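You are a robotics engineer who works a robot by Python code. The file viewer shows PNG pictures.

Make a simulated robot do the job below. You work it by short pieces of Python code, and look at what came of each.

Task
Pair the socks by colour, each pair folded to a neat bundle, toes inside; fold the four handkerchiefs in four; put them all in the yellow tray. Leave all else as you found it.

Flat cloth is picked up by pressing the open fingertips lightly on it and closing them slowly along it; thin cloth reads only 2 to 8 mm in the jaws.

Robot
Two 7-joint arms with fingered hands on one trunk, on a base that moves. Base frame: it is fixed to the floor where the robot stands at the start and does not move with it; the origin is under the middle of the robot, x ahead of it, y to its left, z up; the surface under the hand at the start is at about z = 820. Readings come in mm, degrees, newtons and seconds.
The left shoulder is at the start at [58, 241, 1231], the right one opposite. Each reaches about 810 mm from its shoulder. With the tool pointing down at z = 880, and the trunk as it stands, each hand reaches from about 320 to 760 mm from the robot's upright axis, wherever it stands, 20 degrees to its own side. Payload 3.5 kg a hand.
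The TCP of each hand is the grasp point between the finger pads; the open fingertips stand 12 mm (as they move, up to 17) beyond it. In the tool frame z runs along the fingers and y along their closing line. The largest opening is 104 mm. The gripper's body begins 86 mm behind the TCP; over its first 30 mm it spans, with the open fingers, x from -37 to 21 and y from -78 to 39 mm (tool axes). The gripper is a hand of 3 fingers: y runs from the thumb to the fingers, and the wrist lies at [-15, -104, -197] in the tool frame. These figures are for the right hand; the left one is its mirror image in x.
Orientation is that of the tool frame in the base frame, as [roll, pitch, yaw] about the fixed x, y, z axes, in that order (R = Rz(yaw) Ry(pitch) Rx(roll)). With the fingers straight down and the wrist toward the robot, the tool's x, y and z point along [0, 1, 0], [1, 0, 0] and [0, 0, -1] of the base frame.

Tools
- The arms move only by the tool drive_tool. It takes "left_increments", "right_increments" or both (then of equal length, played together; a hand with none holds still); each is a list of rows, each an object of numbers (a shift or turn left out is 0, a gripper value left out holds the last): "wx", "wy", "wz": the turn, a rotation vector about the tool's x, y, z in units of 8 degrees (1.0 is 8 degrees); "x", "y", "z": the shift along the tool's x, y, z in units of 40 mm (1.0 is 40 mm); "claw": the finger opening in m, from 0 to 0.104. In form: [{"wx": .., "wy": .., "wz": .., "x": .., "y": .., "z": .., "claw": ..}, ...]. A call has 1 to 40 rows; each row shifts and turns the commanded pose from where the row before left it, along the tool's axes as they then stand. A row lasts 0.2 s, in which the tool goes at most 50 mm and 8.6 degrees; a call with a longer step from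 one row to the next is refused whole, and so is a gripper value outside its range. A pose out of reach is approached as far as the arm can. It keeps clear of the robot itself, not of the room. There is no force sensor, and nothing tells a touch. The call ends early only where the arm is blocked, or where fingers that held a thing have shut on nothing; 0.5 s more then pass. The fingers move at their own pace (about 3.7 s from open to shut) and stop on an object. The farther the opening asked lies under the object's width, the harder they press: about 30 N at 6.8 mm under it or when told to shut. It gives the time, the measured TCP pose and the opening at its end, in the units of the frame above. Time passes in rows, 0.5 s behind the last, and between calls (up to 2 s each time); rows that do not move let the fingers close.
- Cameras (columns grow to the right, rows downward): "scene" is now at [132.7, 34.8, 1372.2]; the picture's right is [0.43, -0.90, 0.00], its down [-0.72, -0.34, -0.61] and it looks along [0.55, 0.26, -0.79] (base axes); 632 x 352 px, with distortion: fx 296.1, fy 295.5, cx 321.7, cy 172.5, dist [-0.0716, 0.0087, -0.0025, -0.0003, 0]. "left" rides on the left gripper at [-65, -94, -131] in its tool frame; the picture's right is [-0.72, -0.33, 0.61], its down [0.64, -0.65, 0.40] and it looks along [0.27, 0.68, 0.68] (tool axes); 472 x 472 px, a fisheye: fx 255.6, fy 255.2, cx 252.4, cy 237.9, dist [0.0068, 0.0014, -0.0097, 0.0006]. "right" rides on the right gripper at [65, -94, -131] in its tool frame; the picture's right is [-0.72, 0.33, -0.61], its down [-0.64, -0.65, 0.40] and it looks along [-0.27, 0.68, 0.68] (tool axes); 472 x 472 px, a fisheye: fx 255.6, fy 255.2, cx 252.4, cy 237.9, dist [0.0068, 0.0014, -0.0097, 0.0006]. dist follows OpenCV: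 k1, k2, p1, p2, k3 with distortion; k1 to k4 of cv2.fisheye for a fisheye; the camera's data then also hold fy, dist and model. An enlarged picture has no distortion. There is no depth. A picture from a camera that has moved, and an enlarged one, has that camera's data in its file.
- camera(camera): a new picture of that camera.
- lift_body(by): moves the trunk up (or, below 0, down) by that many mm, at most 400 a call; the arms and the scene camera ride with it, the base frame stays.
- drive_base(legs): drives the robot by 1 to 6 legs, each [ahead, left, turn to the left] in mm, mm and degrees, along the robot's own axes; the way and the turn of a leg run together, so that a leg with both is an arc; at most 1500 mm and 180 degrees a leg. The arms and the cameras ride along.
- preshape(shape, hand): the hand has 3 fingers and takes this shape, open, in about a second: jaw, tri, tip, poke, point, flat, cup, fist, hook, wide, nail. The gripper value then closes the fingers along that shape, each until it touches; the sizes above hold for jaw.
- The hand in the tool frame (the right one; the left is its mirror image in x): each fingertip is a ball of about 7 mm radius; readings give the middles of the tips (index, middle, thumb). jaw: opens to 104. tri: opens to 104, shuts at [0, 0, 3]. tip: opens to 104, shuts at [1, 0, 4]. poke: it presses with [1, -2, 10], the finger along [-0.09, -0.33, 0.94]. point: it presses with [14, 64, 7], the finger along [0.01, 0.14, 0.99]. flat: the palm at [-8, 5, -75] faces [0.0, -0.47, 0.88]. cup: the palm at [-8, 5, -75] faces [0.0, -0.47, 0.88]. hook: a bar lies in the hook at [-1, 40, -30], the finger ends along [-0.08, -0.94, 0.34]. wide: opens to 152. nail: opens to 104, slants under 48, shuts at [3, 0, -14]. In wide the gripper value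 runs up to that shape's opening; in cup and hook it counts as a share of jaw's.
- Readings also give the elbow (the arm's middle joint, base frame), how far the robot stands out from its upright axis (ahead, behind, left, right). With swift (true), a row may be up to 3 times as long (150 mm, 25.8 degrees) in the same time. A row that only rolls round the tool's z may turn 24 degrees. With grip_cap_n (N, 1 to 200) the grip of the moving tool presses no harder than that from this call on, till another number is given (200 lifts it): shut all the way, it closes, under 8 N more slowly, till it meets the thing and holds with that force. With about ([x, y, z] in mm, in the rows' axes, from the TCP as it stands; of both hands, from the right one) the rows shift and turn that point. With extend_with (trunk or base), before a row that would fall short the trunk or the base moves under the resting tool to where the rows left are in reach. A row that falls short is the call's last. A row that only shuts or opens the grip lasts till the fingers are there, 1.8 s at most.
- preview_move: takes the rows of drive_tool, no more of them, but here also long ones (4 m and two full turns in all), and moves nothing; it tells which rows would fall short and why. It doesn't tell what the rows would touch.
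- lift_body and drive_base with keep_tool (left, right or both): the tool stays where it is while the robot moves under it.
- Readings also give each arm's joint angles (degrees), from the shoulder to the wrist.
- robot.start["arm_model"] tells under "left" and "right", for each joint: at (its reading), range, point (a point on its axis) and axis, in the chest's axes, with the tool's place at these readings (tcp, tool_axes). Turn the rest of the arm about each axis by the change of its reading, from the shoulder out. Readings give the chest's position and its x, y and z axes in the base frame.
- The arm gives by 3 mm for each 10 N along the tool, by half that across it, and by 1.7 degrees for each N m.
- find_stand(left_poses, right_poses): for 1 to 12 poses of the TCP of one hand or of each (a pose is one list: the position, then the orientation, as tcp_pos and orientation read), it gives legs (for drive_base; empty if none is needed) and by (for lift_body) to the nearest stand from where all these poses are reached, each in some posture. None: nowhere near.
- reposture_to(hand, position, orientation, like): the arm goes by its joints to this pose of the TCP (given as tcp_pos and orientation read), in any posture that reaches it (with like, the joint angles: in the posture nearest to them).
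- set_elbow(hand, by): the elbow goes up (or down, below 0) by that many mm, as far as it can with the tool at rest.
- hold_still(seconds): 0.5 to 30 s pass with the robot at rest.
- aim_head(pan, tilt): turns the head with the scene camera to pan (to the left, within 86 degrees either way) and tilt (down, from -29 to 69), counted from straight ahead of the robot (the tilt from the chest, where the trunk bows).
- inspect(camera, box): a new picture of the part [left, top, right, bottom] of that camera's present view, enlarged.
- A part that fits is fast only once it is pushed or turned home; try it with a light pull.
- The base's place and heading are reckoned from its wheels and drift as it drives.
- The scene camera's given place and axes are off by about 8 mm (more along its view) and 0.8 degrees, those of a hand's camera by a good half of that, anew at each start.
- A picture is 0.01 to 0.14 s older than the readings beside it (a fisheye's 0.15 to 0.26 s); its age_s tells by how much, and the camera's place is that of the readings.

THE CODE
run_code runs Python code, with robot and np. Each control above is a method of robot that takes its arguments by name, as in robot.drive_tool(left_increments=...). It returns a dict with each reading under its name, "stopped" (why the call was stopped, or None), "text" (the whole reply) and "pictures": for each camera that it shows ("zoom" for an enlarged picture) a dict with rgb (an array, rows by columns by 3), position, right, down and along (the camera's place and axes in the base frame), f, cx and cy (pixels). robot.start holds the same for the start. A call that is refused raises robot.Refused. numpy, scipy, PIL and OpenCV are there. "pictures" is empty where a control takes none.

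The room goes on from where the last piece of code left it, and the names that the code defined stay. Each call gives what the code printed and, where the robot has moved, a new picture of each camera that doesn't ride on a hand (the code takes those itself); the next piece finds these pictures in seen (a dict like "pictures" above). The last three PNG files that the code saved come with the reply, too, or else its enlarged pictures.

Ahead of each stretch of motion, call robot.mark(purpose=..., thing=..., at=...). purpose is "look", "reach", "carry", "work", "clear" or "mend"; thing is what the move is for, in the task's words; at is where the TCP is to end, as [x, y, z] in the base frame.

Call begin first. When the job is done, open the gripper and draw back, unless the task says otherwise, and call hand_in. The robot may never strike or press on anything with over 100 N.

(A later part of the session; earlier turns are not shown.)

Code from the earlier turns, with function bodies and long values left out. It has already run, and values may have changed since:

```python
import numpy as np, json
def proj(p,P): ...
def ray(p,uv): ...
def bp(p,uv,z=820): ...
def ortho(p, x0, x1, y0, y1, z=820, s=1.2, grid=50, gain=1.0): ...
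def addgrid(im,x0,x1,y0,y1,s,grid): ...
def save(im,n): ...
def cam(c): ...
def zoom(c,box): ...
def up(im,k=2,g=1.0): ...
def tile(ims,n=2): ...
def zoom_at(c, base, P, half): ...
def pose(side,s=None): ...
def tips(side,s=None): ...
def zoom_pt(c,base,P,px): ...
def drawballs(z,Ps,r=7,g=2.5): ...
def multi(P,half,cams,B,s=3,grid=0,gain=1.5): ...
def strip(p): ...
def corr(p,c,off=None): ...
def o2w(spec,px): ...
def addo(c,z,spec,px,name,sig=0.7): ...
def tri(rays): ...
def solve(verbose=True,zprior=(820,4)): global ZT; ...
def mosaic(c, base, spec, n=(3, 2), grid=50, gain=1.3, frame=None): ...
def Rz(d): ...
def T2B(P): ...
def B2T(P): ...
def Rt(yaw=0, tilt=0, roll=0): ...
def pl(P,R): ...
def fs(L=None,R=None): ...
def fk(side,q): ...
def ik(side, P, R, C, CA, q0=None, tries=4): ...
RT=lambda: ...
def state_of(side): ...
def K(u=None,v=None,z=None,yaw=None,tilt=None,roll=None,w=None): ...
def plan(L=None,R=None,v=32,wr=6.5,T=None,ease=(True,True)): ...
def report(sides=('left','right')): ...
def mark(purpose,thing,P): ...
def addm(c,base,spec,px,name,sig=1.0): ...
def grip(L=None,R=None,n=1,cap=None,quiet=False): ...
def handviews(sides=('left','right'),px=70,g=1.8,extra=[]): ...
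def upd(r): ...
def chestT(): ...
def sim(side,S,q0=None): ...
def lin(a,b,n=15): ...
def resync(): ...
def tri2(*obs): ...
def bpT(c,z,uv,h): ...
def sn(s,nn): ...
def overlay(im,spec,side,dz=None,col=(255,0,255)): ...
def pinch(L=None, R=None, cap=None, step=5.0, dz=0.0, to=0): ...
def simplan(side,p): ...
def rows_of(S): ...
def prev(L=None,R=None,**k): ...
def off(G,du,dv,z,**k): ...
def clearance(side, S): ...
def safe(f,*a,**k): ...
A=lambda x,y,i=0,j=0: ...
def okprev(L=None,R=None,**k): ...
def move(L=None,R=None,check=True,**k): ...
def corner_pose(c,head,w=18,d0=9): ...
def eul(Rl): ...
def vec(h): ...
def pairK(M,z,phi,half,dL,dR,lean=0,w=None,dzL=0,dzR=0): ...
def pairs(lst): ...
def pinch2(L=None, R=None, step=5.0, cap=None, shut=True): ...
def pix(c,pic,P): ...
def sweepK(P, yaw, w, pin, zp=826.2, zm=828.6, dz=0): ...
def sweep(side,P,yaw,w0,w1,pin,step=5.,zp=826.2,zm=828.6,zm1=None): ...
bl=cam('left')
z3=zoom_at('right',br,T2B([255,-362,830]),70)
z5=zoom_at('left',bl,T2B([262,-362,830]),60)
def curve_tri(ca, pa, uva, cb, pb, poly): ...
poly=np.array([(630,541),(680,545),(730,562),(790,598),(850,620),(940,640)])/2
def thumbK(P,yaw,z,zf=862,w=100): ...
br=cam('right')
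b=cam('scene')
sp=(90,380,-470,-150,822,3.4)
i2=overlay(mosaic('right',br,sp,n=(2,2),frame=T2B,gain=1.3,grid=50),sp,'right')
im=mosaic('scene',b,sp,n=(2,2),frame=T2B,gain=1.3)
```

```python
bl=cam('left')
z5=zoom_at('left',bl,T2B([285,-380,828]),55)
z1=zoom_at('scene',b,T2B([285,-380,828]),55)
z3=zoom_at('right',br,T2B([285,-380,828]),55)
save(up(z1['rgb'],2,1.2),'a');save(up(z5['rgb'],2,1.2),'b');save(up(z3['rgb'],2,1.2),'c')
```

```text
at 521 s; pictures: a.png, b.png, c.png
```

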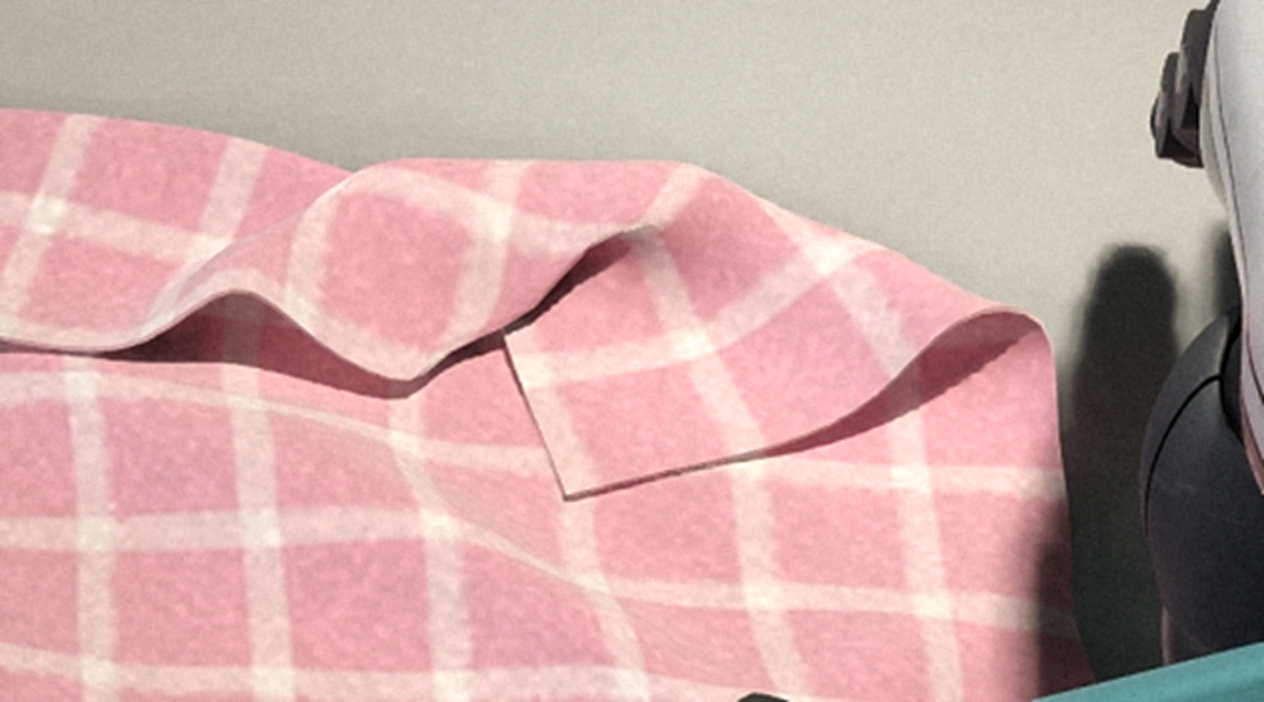

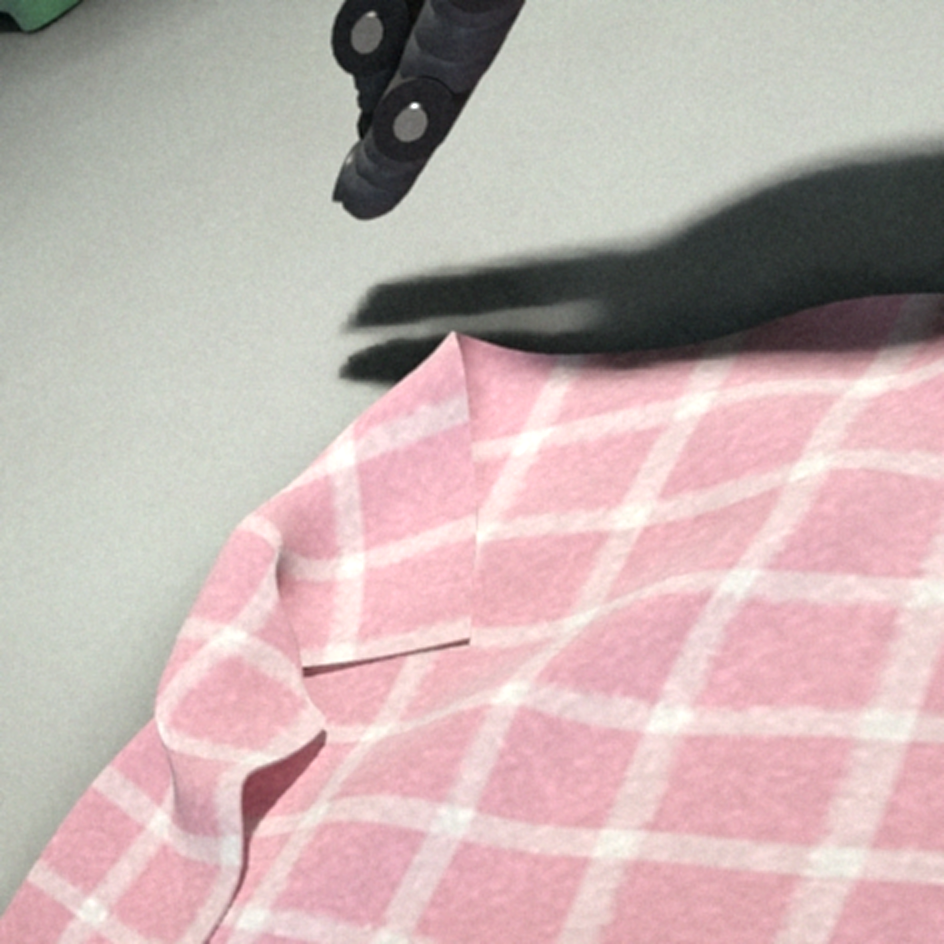

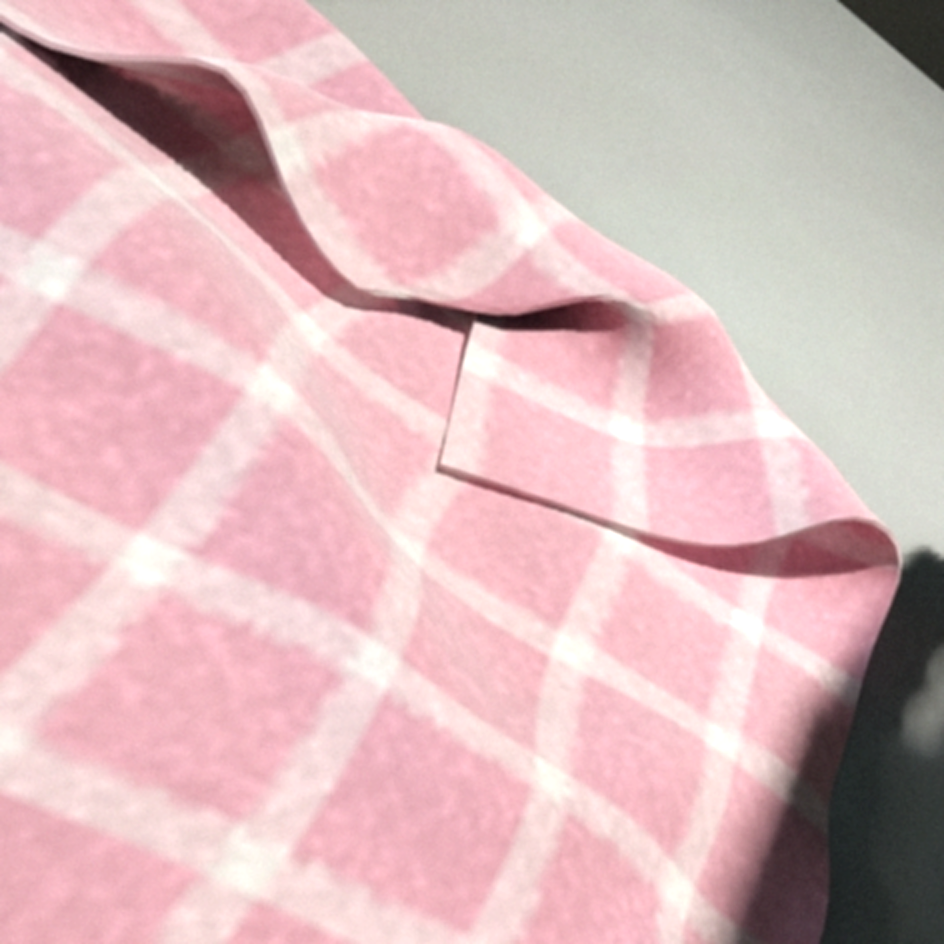

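```python
def thumbK(P,yaw,z,zf=860,w=70): return sweepK(P,yaw,w,'t',zp=z,zm=zf)
kr=[thumbK((200,-400),-8,848,872),thumbK((258,-318),8,845,874),thumbK((276,-309),8,830.4),thumbK((303,-313),8,830.2),thumbK((338,-348),5,830),thumbK((352,-398),5,829.6),thumbK((338,-450),5,829.6)]
kl=[K(338,-205,848,-45,-3,-2),K(340,-203,848,-55,0,0)]+[K()]*5
v=[14,22,9,9,10,10,10]
prev(L=kl,R=kr,v=v)
p=plan(kl,kr,v=v)
def handpts(s,side):
    m=1 if side=='right' else -1
    pts=np.array([[65*m,-94,-131],[-15*m,-104,-197],[0,45,-55],[0,20,-90],[0,-45,-60],[0,-40,-130],[0,0,0]]);rad=np.array([25,50,22,32,18,42,15])
    return s[:3]+pts@Rt(*s[3:6]).T,rad
def handgap(p):
    out=[]
    for a,b_ in zip(p['left'][1],p['right'][1]):
        A,ra=handpts(a,'left');B,rb=handpts(b_,'right')
        out.append((np.linalg.norm(A[:,None]-B[None],axis=2)-ra[:,None]-rb[None]).min())
    return np.round(out)
print(handgap(p))
```

```text
31 rows ['every row is in reach']
right max err 0.4 elbow v min -649.0 end [  18. -625. 1134.] q [  75.   40. -103.   79.    1.  -34.   97.]
[131. 131. 130. 129. 126. 116.  87.  62.  44.  37.  30.  25.  22.  21.  22.  25.  32.  40.  47.  55.  63.  71.  81.  90.  97. 104. 112. 122. 132.
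 141. 148. 152.]
at 521 s; pictures: scene
```

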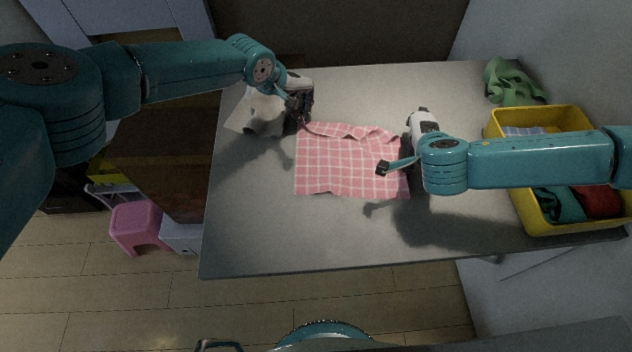

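```python
mark('work','pink handkerchief far hem',kr[-1][:3])
move(L=kl,R=kr,v=v)
br=cam('right');b=cam('scene')
sp=(100,410,-470,-150,822,3.2)
im=mosaic('scene',b,sp,n=(2,2),frame=T2B,gain=1.3)
ims=handviews(['left','right'],110,1.3)
save(im,'a');save(tile(ims,2),'b')
```

```text
t 528.1 rows 31
left cmd [ 340. -203.  848.  -55.    0.    0.    0.] meas [ 340.5 -203.3  847.6  -55.1   -0.2   -0.1    5.6] tipz [844.2 845.3 847.3] elbow [  80.   40. 1146.]
right cmd [ 377.2 -446.6  848.3    5.    21.8    0.    70. ] meas [ 376.8 -446.5  849.1    5.    21.7   -0.1   73.2] tipz [861.4 861.2 829.5] elbow [  17. -625. 1132.]
at 528 s; pictures: scene, a.png, b.png
```

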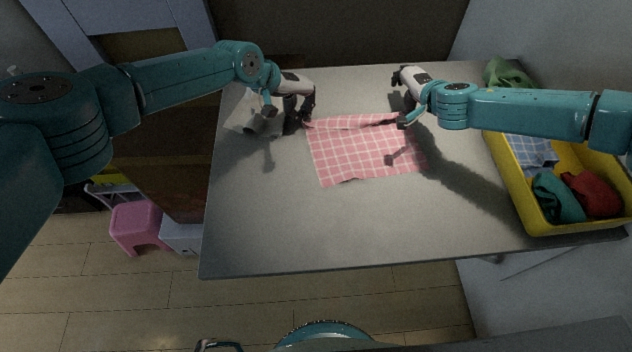

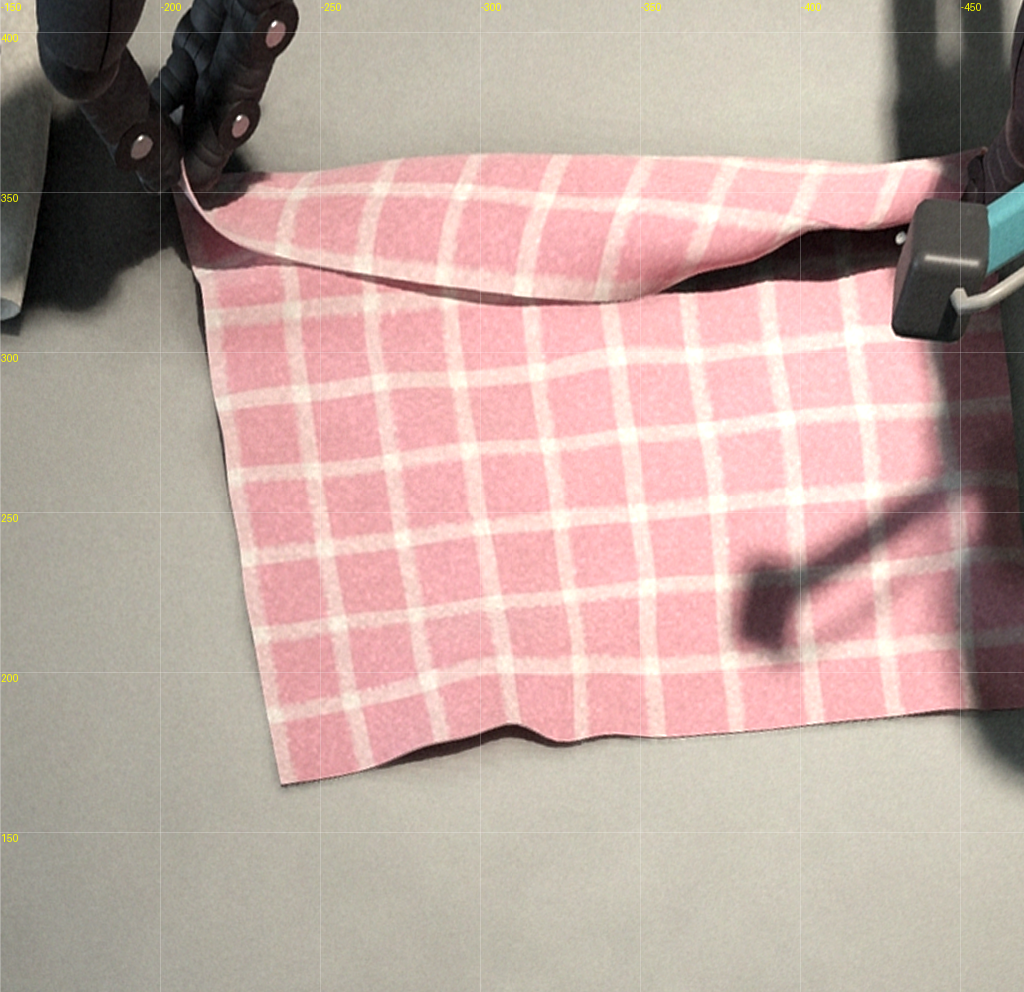

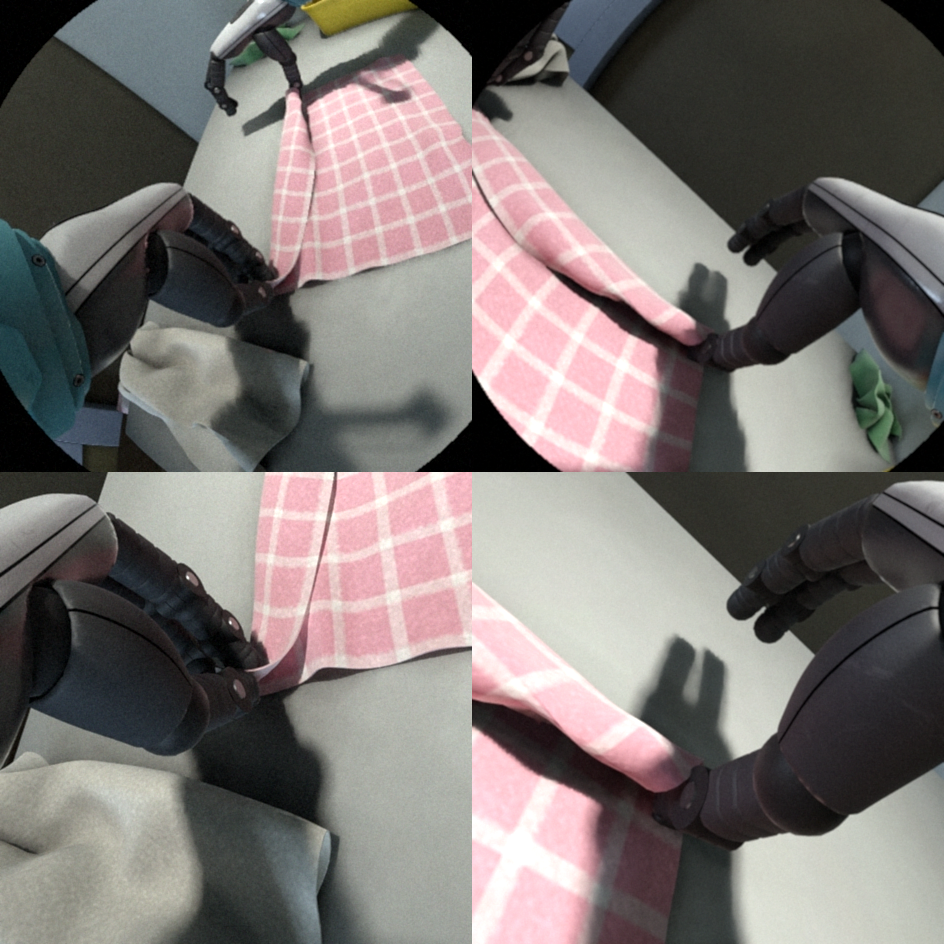

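```python
bl=cam('left')
z3=zoom_at('right',br,T2B([340,-440,832]),40)
z5=zoom_at('left',bl,T2B([340,-440,835]),45)
z1=zoom_at('scene',b,T2B([340,-440,832]),45)
save(up(z3['rgb'],2,1.8),'a');save(up(z5['rgb'],2,1.5),'b');save(up(z1['rgb'],2,1.5),'c')
```

```text
at 528 s; pictures: a.png, b.png, c.png
```

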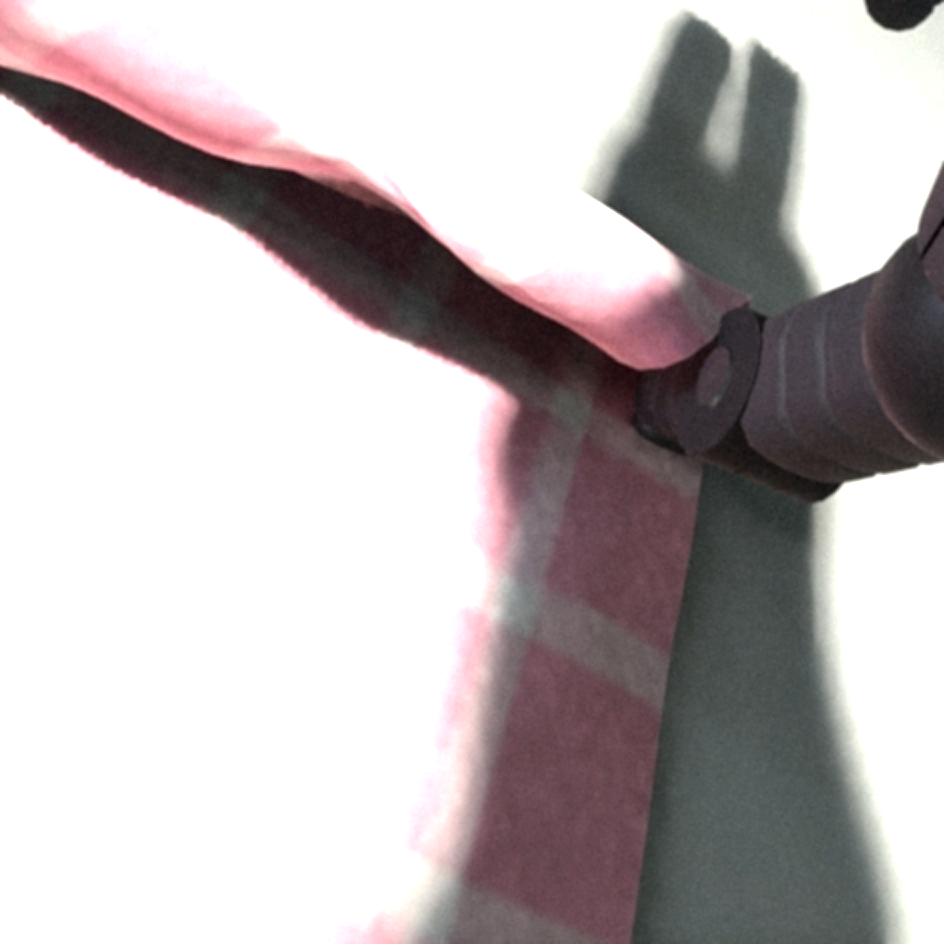

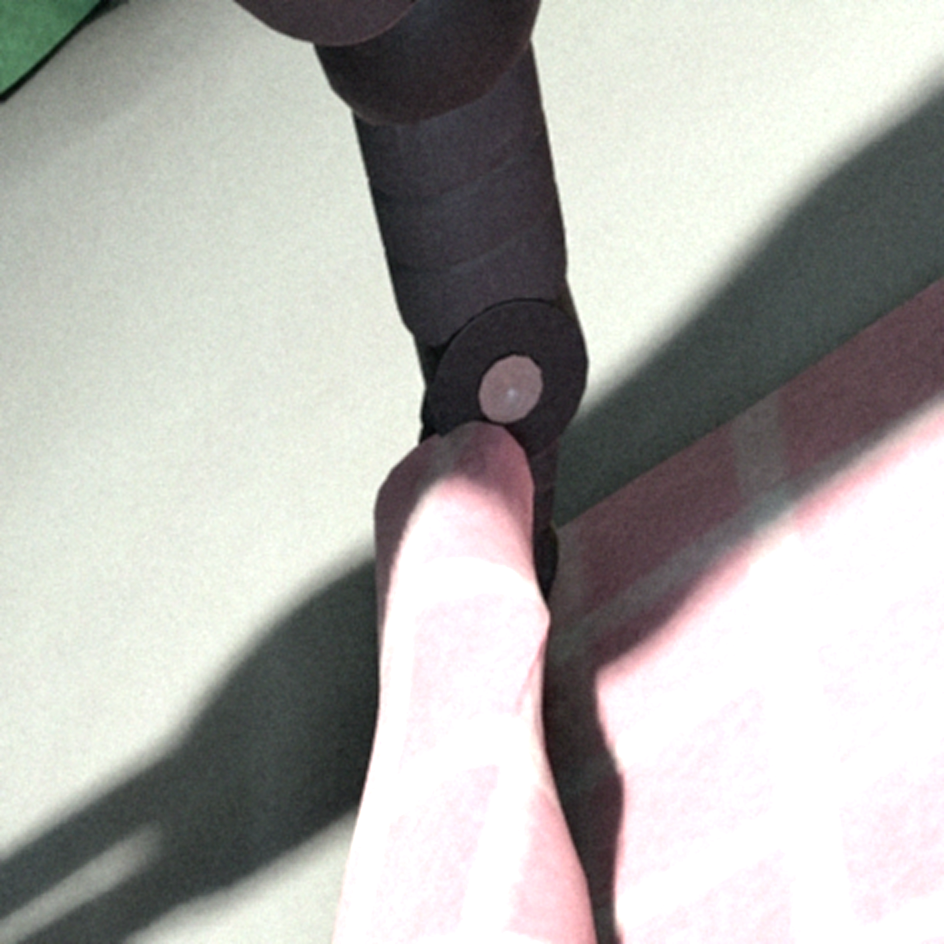

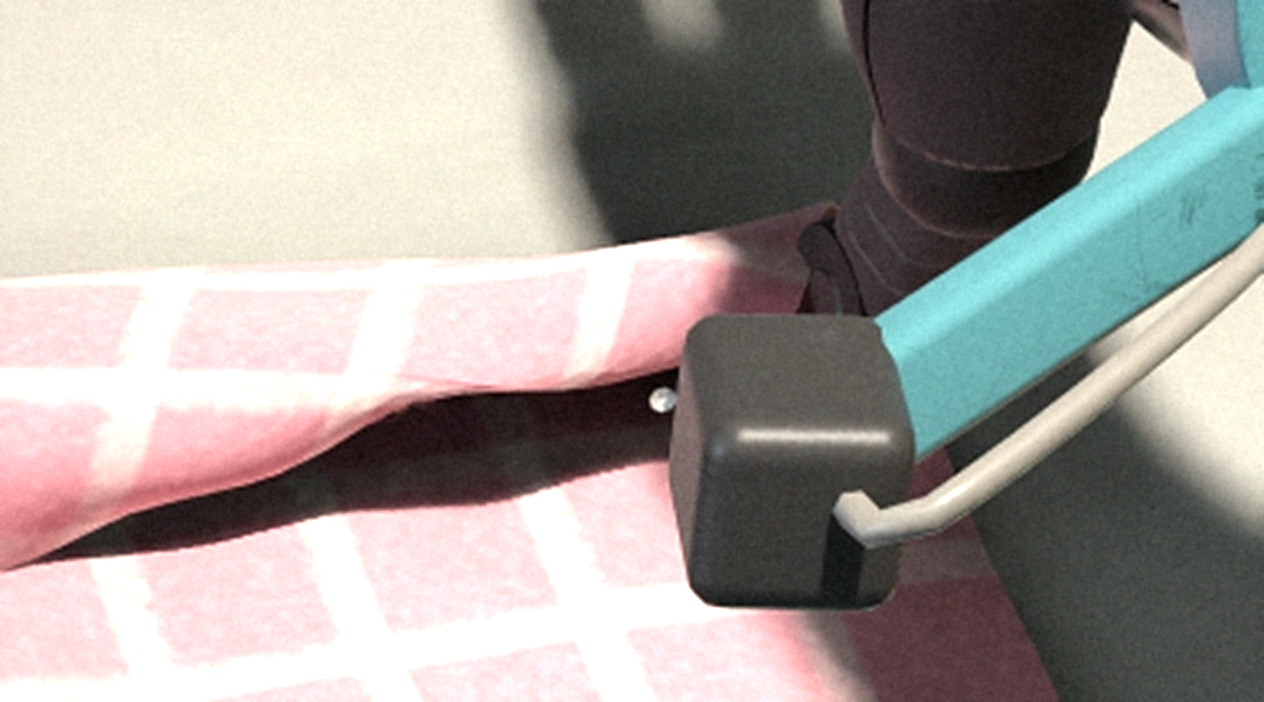

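```python
P=(294,-408);yaw=0
kr=[thumbK((318,-445),4,836,860),sweepK(P,yaw,8,'t',dz=22),sweepK(P,yaw,8,'t',dz=9),sweepK(P,yaw,8,'t',zm=828.2)]
kr[0][6]=30
kl=[K(350,-205,848,-50,2),K(372,-209,845,-42,6),K(382,-211,842,-40,8),K()]
v=[9,5,5,5]
prev(L=kl,R=kr,v=v);print(handgap(plan(kl,kr,v=v)))
mark('work','pink handkerchief far hem',sweepK(P,yaw,104,'t')[:3])
move(L=kl,R=kr,v=v)
ims=handviews(['right'],80,1.3)
sweep('right',P,yaw,8,104,'t',step=5.5,zm=828.2,zm1=827)
ims+=handviews(['right'],110,1.3)
b=cam('scene');bl=cam('left')
sp=(140,440,-500,-170,822,3.2)
im=mosaic('scene',b,sp,n=(2,2),frame=T2B,gain=1.3)
save(im,'a');save(tile(ims,2),'b');save(up(bl['rgb'],2,1.2),'c')
```

```text
21 rows ['every row is in reach']
right max err 0.5 elbow v min -631.0 end [  27. -619. 1146.] q [  78.   38. -108.   92.   20.  -50.   91.]
[152. 154. 156. 156. 155. 154. 152. 147. 142. 137. 132. 128. 125. 122. 120. 118. 117. 117. 116. 116. 116. 116.]
t 532.9 rows 21
left cmd [ 382. -211.  842.  -40.    8.    0.    0.] meas [ 381.6 -211.8  841.7  -40.3    7.7   -0.1    5.6] tipz [839.2 840.4 841. ] elbow [  78.   19. 1140.]
right cmd [ 306.  -408.   830.8    0.     8.3    0.     8. ] meas [ 306.7 -407.3  834.     0.3    8.2    0.1    8.4] tipz [831.6 830.5 829.4] elbow [  28. -619. 1150.]
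t 536.9
right cmd [ 354.4 -408.   830.1    0.     1.1    0.   104. ] meas [ 353.9 -408.1  830.3   -0.     1.2    0.1  104. ] tipz [829.2 828.  828. ] elbow [  55. -577. 1162.]
at 537 s; pictures: scene, a.png, b.png, c.png
```

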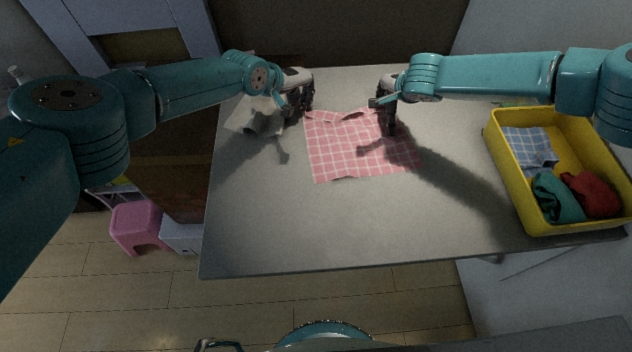

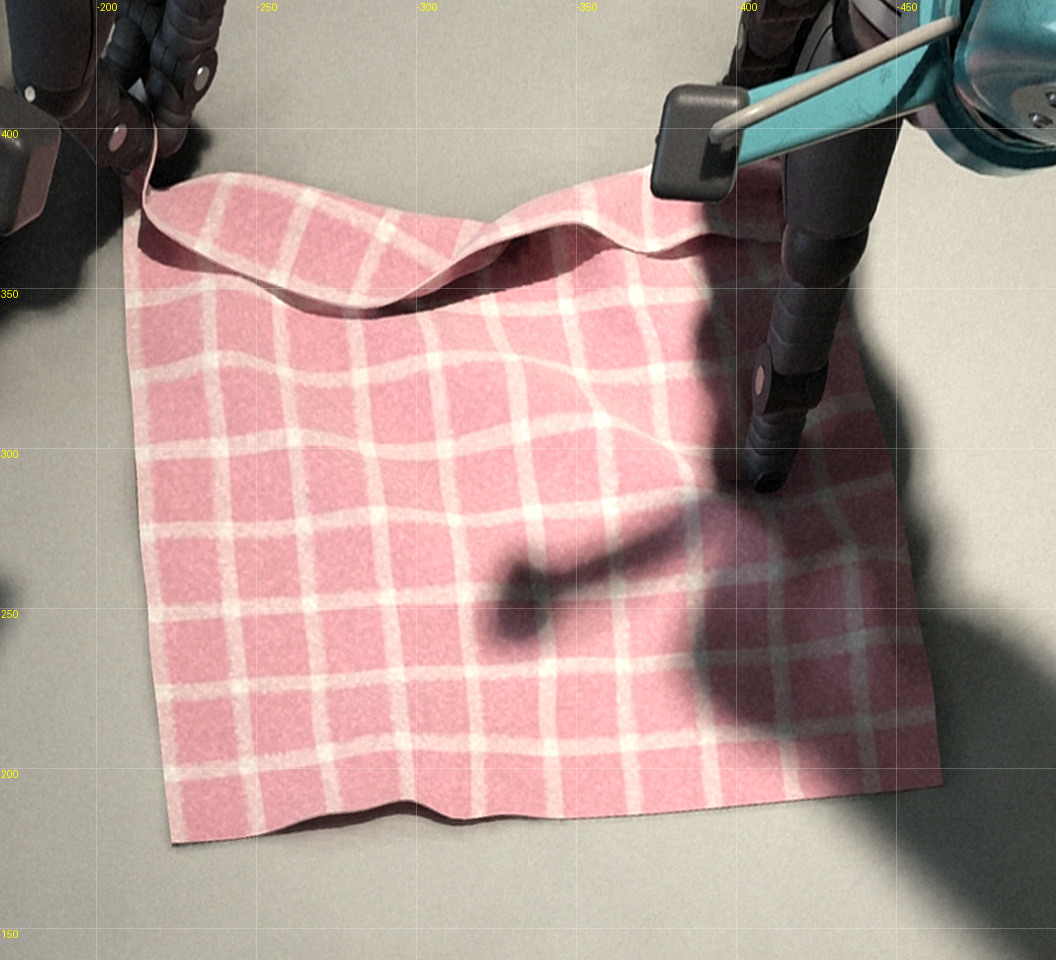

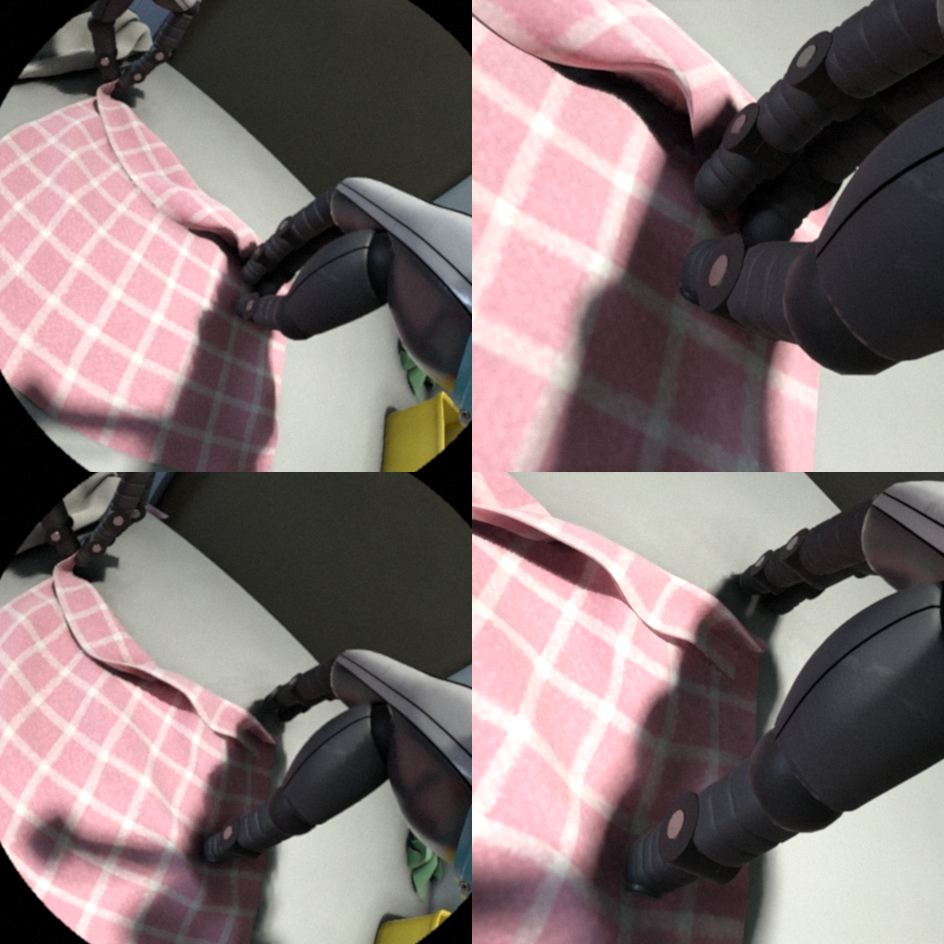

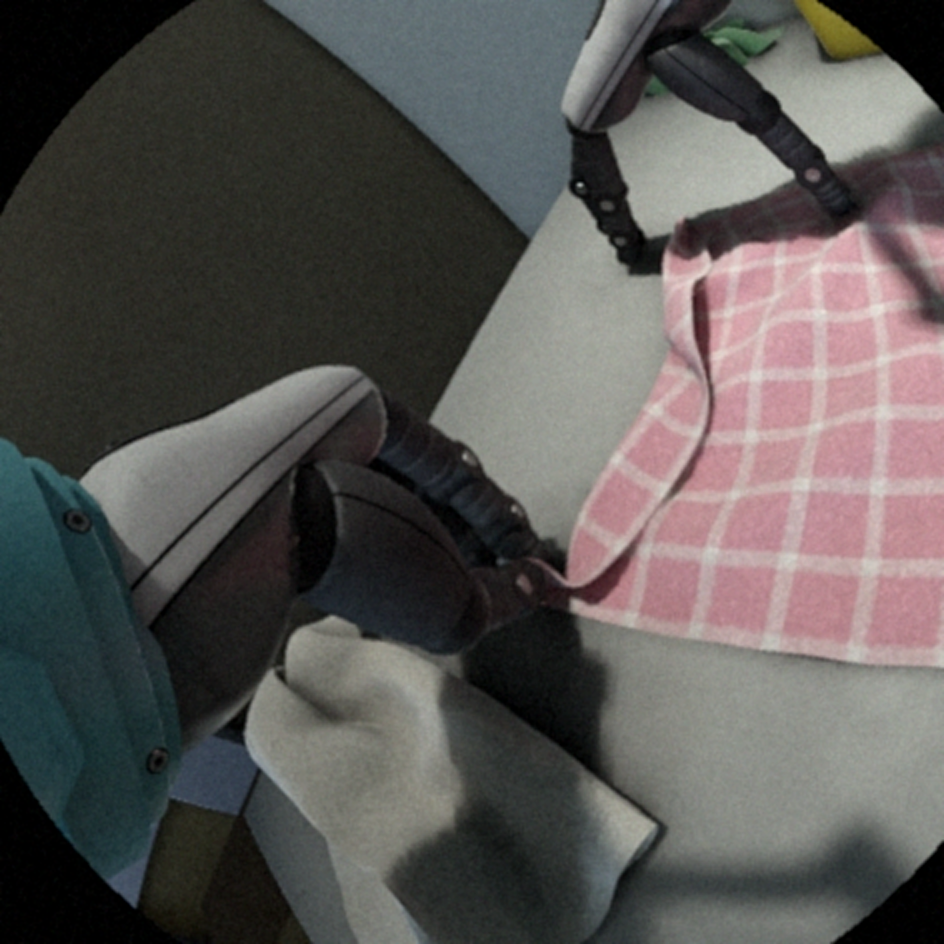

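```python
br=cam('right')
z3=zoom_at('right',br,T2B([370,-390,826]),45)
z5=zoom_at('left',bl,T2B([368,-380,828]),55)
z1=zoom_at('scene',b,T2B([365,-340,828]),60)
save(up(z3['rgb'],2,1.4),'a');save(up(z5['rgb'],2,1.3),'b');save(up(z1['rgb'],2,1.2),'c')
```

```text
at 537 s; pictures: a.png, b.png, c.png
```

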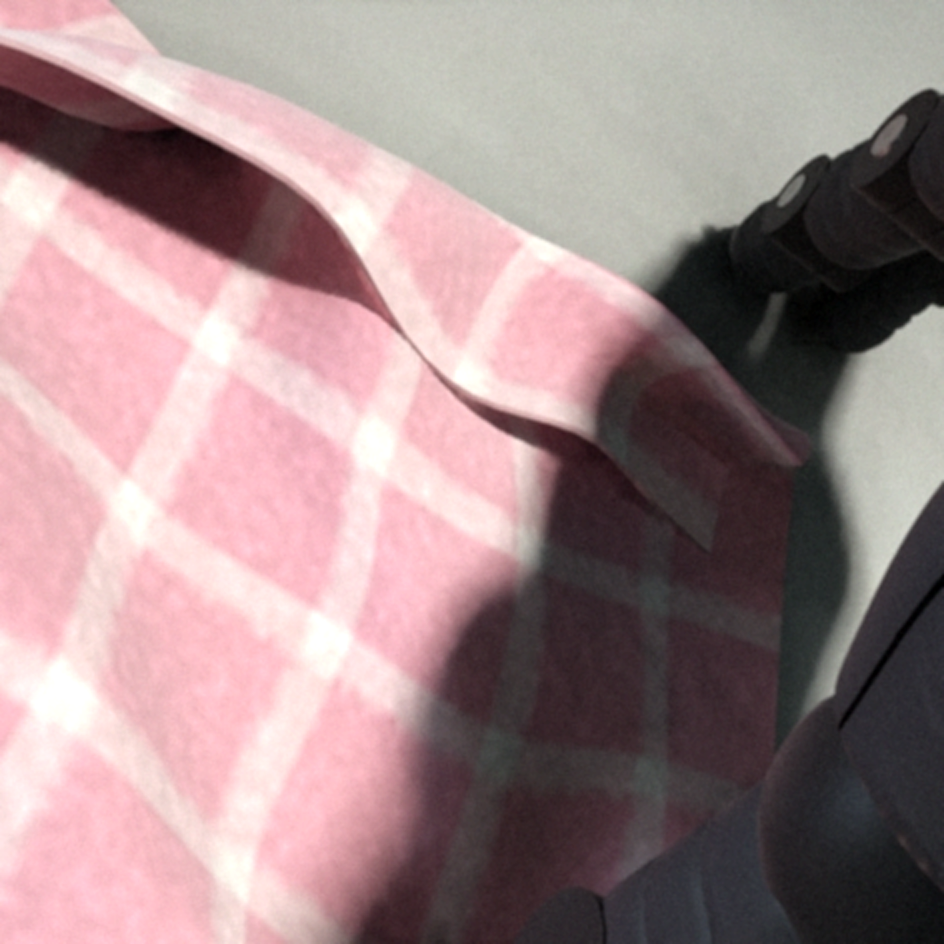

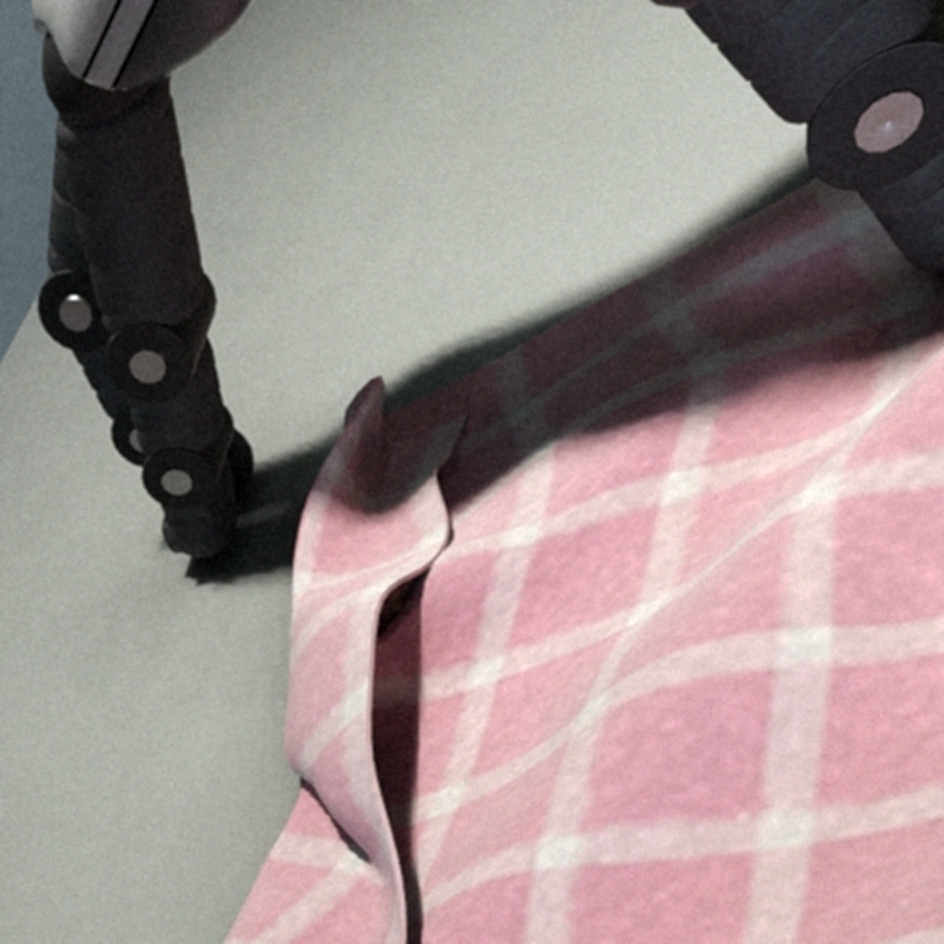

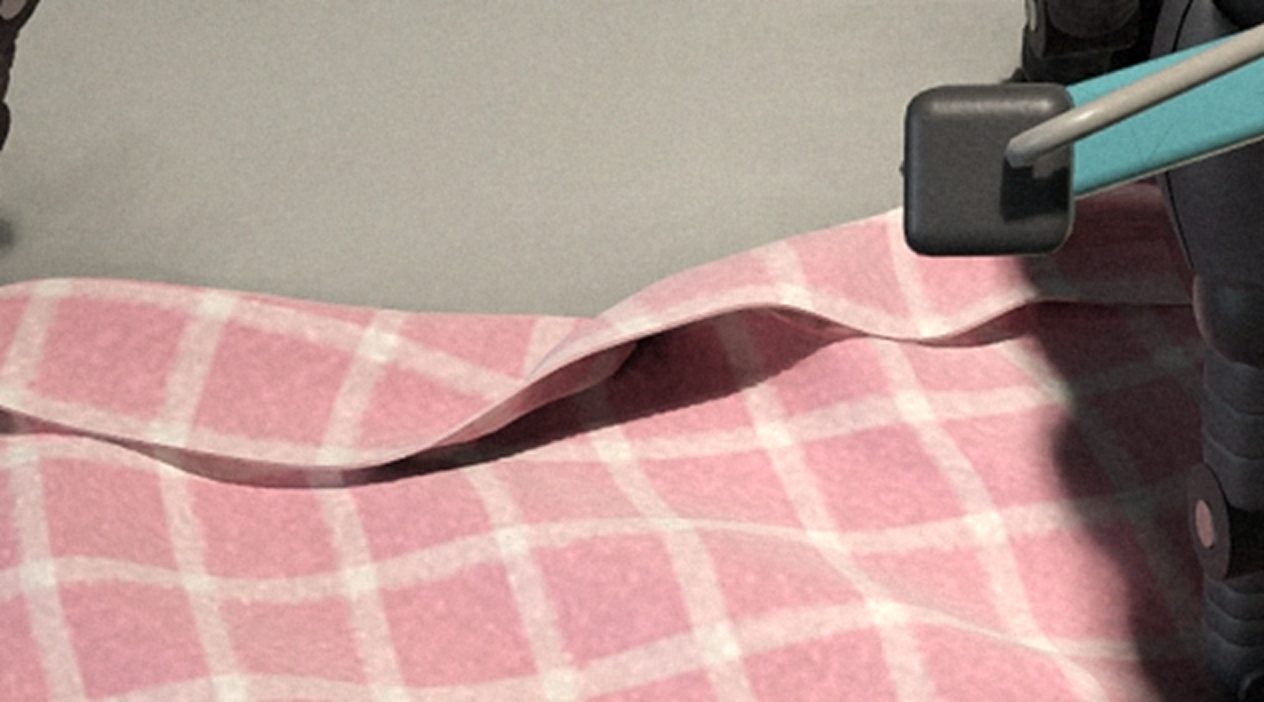

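```python
print(curve_tri('scene',z1,np.array([770,304])/2,'left',z5,np.array([(430,565),(385,595),(374,650),(372,740),(390,830)])/2))
print(curve_tri('scene',z1,np.array([680,324])/2,'left',z5,np.array([(430,565),(385,595),(374,650),(372,740),(390,830)])/2))
def tK(P,yaw,z,zf,w): return sweepK(P,yaw,w,'t',zp=z,zm=zf)
kr=[tK((296,-402),2,838,852,104),tK((325,-350),14,838,856,60),tK((338,-345),15,830.3,846,44),tK((355,-341),15,830.2,831.5,40)]
kl=[K(380,-210,842,-45,6)]+[K()]*3
v=[8,9,4,5]
prev(L=kl,R=kr,v=v);print(handgap(plan(kl,kr,v=v)))
```

```text
(array([ 352.3, -345.8,  841. ]), np.float64(0.4))
(array([ 336.7, -329.1,  855.4]), np.float64(0.0))
17 rows ['every row is in reach']
right max err 0.3 elbow v min -590.0 end [  80. -510. 1175.] q [  88.   15. -123.   58.   62.  -25.   59.]
[104. 106. 108. 110. 107. 103.  91.  79.  67.  59.  55.  53.  51.  49.  47.  44.  43.  42.]
at 537 s; pictures: scene
```

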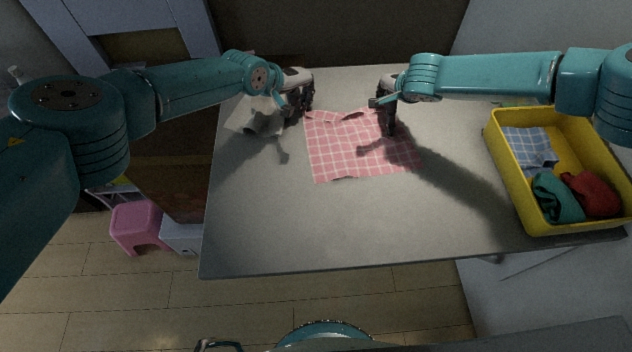

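```python
kr=[tK((296,-402),2,838,852,90),tK((325,-352),14,838,856,44),tK((338,-347),15,830.3,846,40),tK((353,-343),15,830.2,831.5,40)]
mark('reach','pink handkerchief far edge',kr[-1][:3])
move(L=kl,R=kr,v=[8,7,4,5])
ims=handviews(['right'],60,1.4)
r=pinch(R=-0.7,cap=10,step=5);print(r['right_fingertips'])
ims+=handviews(['right'],60,1.4)
bl=cam('left');z5=zoom_at('left',bl,T2B([362,-360,835]),55)
save(tile(ims,2),'a');save(up(z5['rgb'],2,1.3),'b')
```

```text
t 541.4 rows 20
left cmd [ 380. -210.  842.  -45.    6.    0.    0.] meas [ 380.6 -210.5  841.8  -45.1    6.1    0.1    5.6] tipz [839.1 840.3 841.2] elbow [  75.   12. 1132.]
right cmd [ 380.4 -335.7  834.4   15.     2.8    0.    40. ] meas [ 380.2 -335.8  834.3   15.3    2.4   -0.1   41.2] tipz [830.8 831.5 830. ] elbow [  80. -513. 1177.]
t 543.8
right cmd [ 366.8 -339.3  834.4   15.     2.8    0.     0. ] meas [ 367.2 -339.3  834.3   15.3    2.5   -0.1    0. ] tipz [830.1 830.6 828.7] elbow [  77. -528. 1179.]
[[5.8, 3.2, 4.3], [-10.6, 4.7, 3.9], [-1.0, -8.8, 5.2]]
at 544 s; pictures: scene, a.png, b.png
```

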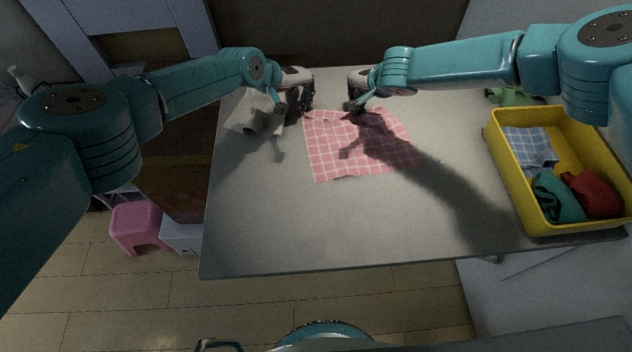

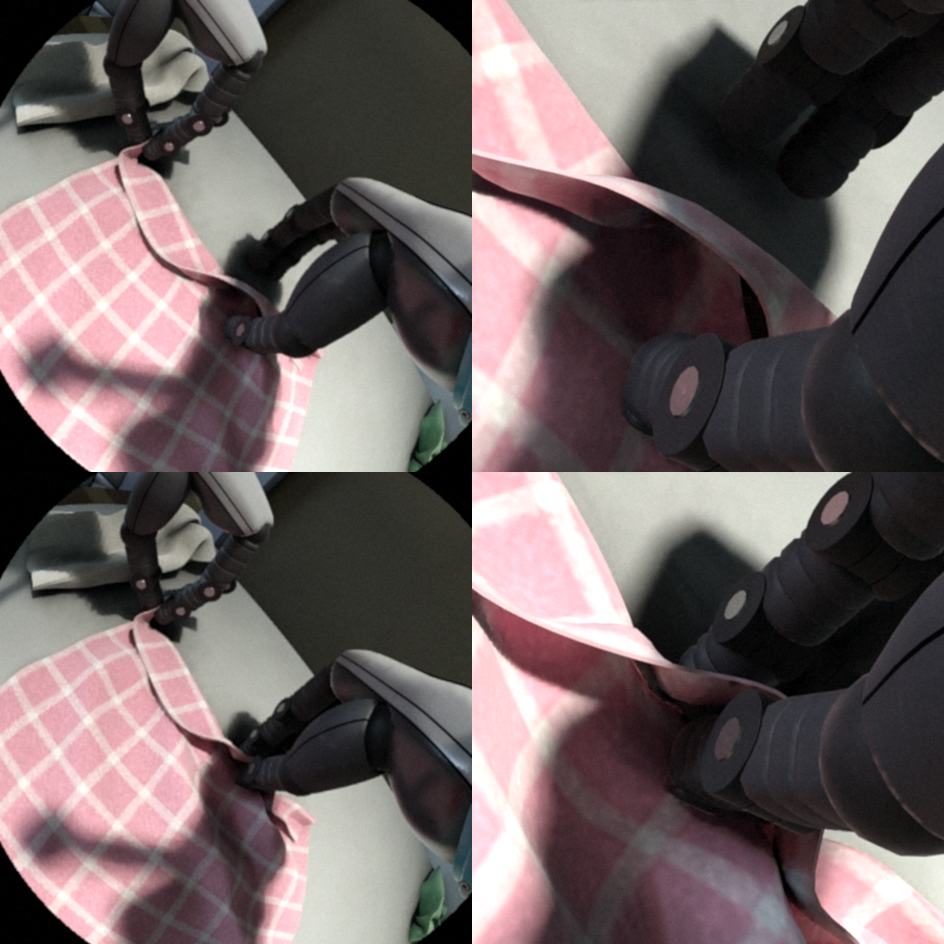

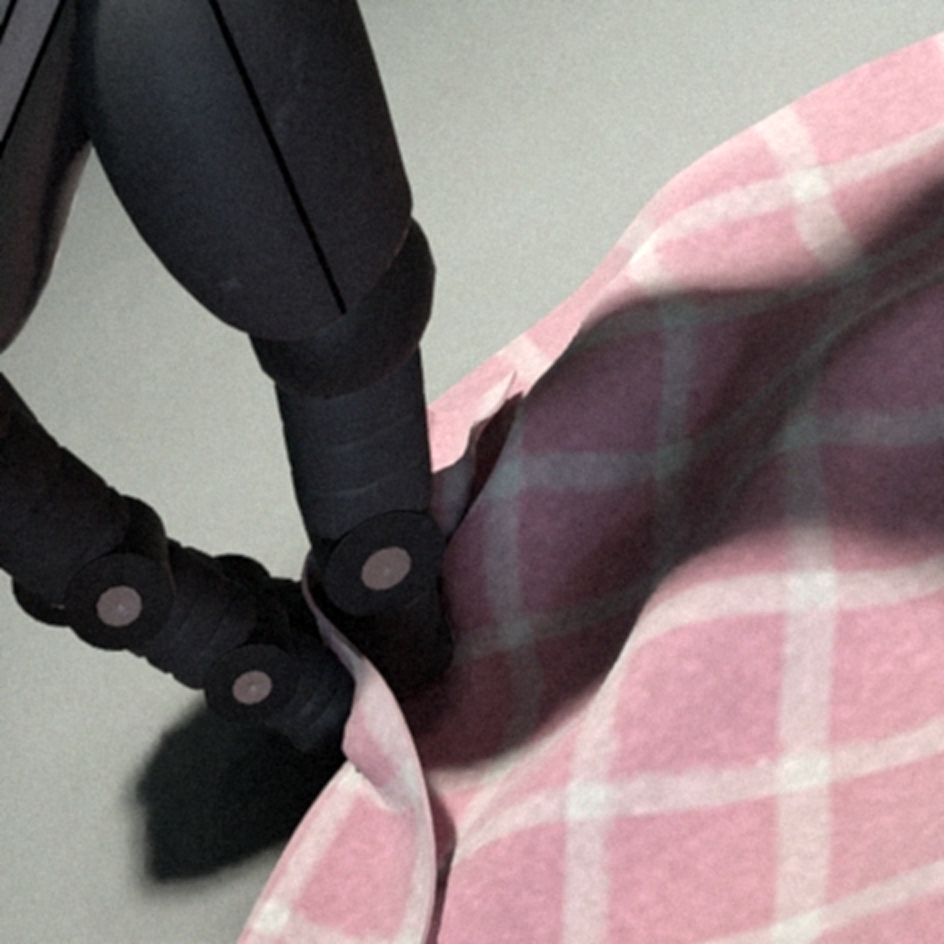

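```python
b=cam('scene')
za=zoom_at('scene',b,T2B([185,-345,821]),140)
uvA=proj(corr(za,'scene'),T2B(np.array([[176,-223,821.],[194,-464,821]])));print(uvA)
BL=np.array([176,-223.]);BR=np.array([194,-464.]);d=BL-BR;ph=np.degrees(np.arctan2(d[1],d[0]));s=vec(ph);e=vec(ph-90);print(ph)
PL=BL+15*e-12*s;PR=BR+26*e+74*s
kl=[K(372,-214,862,-42,3),K(*(PL+e*110),884,-40,0),K(*(PL+e*25),866,-40,-8,-5)]
kr=[K(364,-352,858,14,0),K(*(PR+e*108),880,8,0),K(*(PR+e*25),862,6,-12)]
p=plan(kl,kr,v=[10,18,16]);print(np.linalg.norm(p['left'][1][:,:3]-p['right'][1][:,:3],axis=1).round());print(handgap(p))
mark('work','pink handkerchief first fold',[*((PL+PR)/2),840])
move(L=kl,R=kr,v=[10,18,16])
b=cam('scene')
sp=(140,370,-500,-190,822,3.6)
im=mosaic('scene',b,sp,n=(2,2),frame=T2B,gain=1.4)
ims=handviews(['left','right'],100,1.3)
save(im,'a');save(tile(ims,2),'b')
```

```text
[[193.71 172.05]
 [483.76 130.  ]]
94.27142201738391
[130. 132. 134. 137. 140. 145. 150. 154. 156. 157. 157. 157. 156. 156. 156.]
[47. 49. 51. 54. 57. 63. 68. 69. 68. 67. 65. 63. 61. 60. 59.]
t 547.7 rows 14
left cmd [ 216.8 -232.   866.   -40.    -8.    -5.     0. ] meas [ 216.8 -231.7  865.9  -40.4   -7.6   -5.     5.6] tipz [862.3 861.8 866. ] elbow [  88.   73. 1205.]
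right cmd [ 239.3 -386.4  862.     6.   -12.     0.     0. ] meas [ 238.8 -386.1  861.7    6.   -12.2    0.1    0. ] tipz [857.  856.2 859.6] elbow [  52. -603. 1231.]
at 548 s; pictures: scene, a.png, b.png
```

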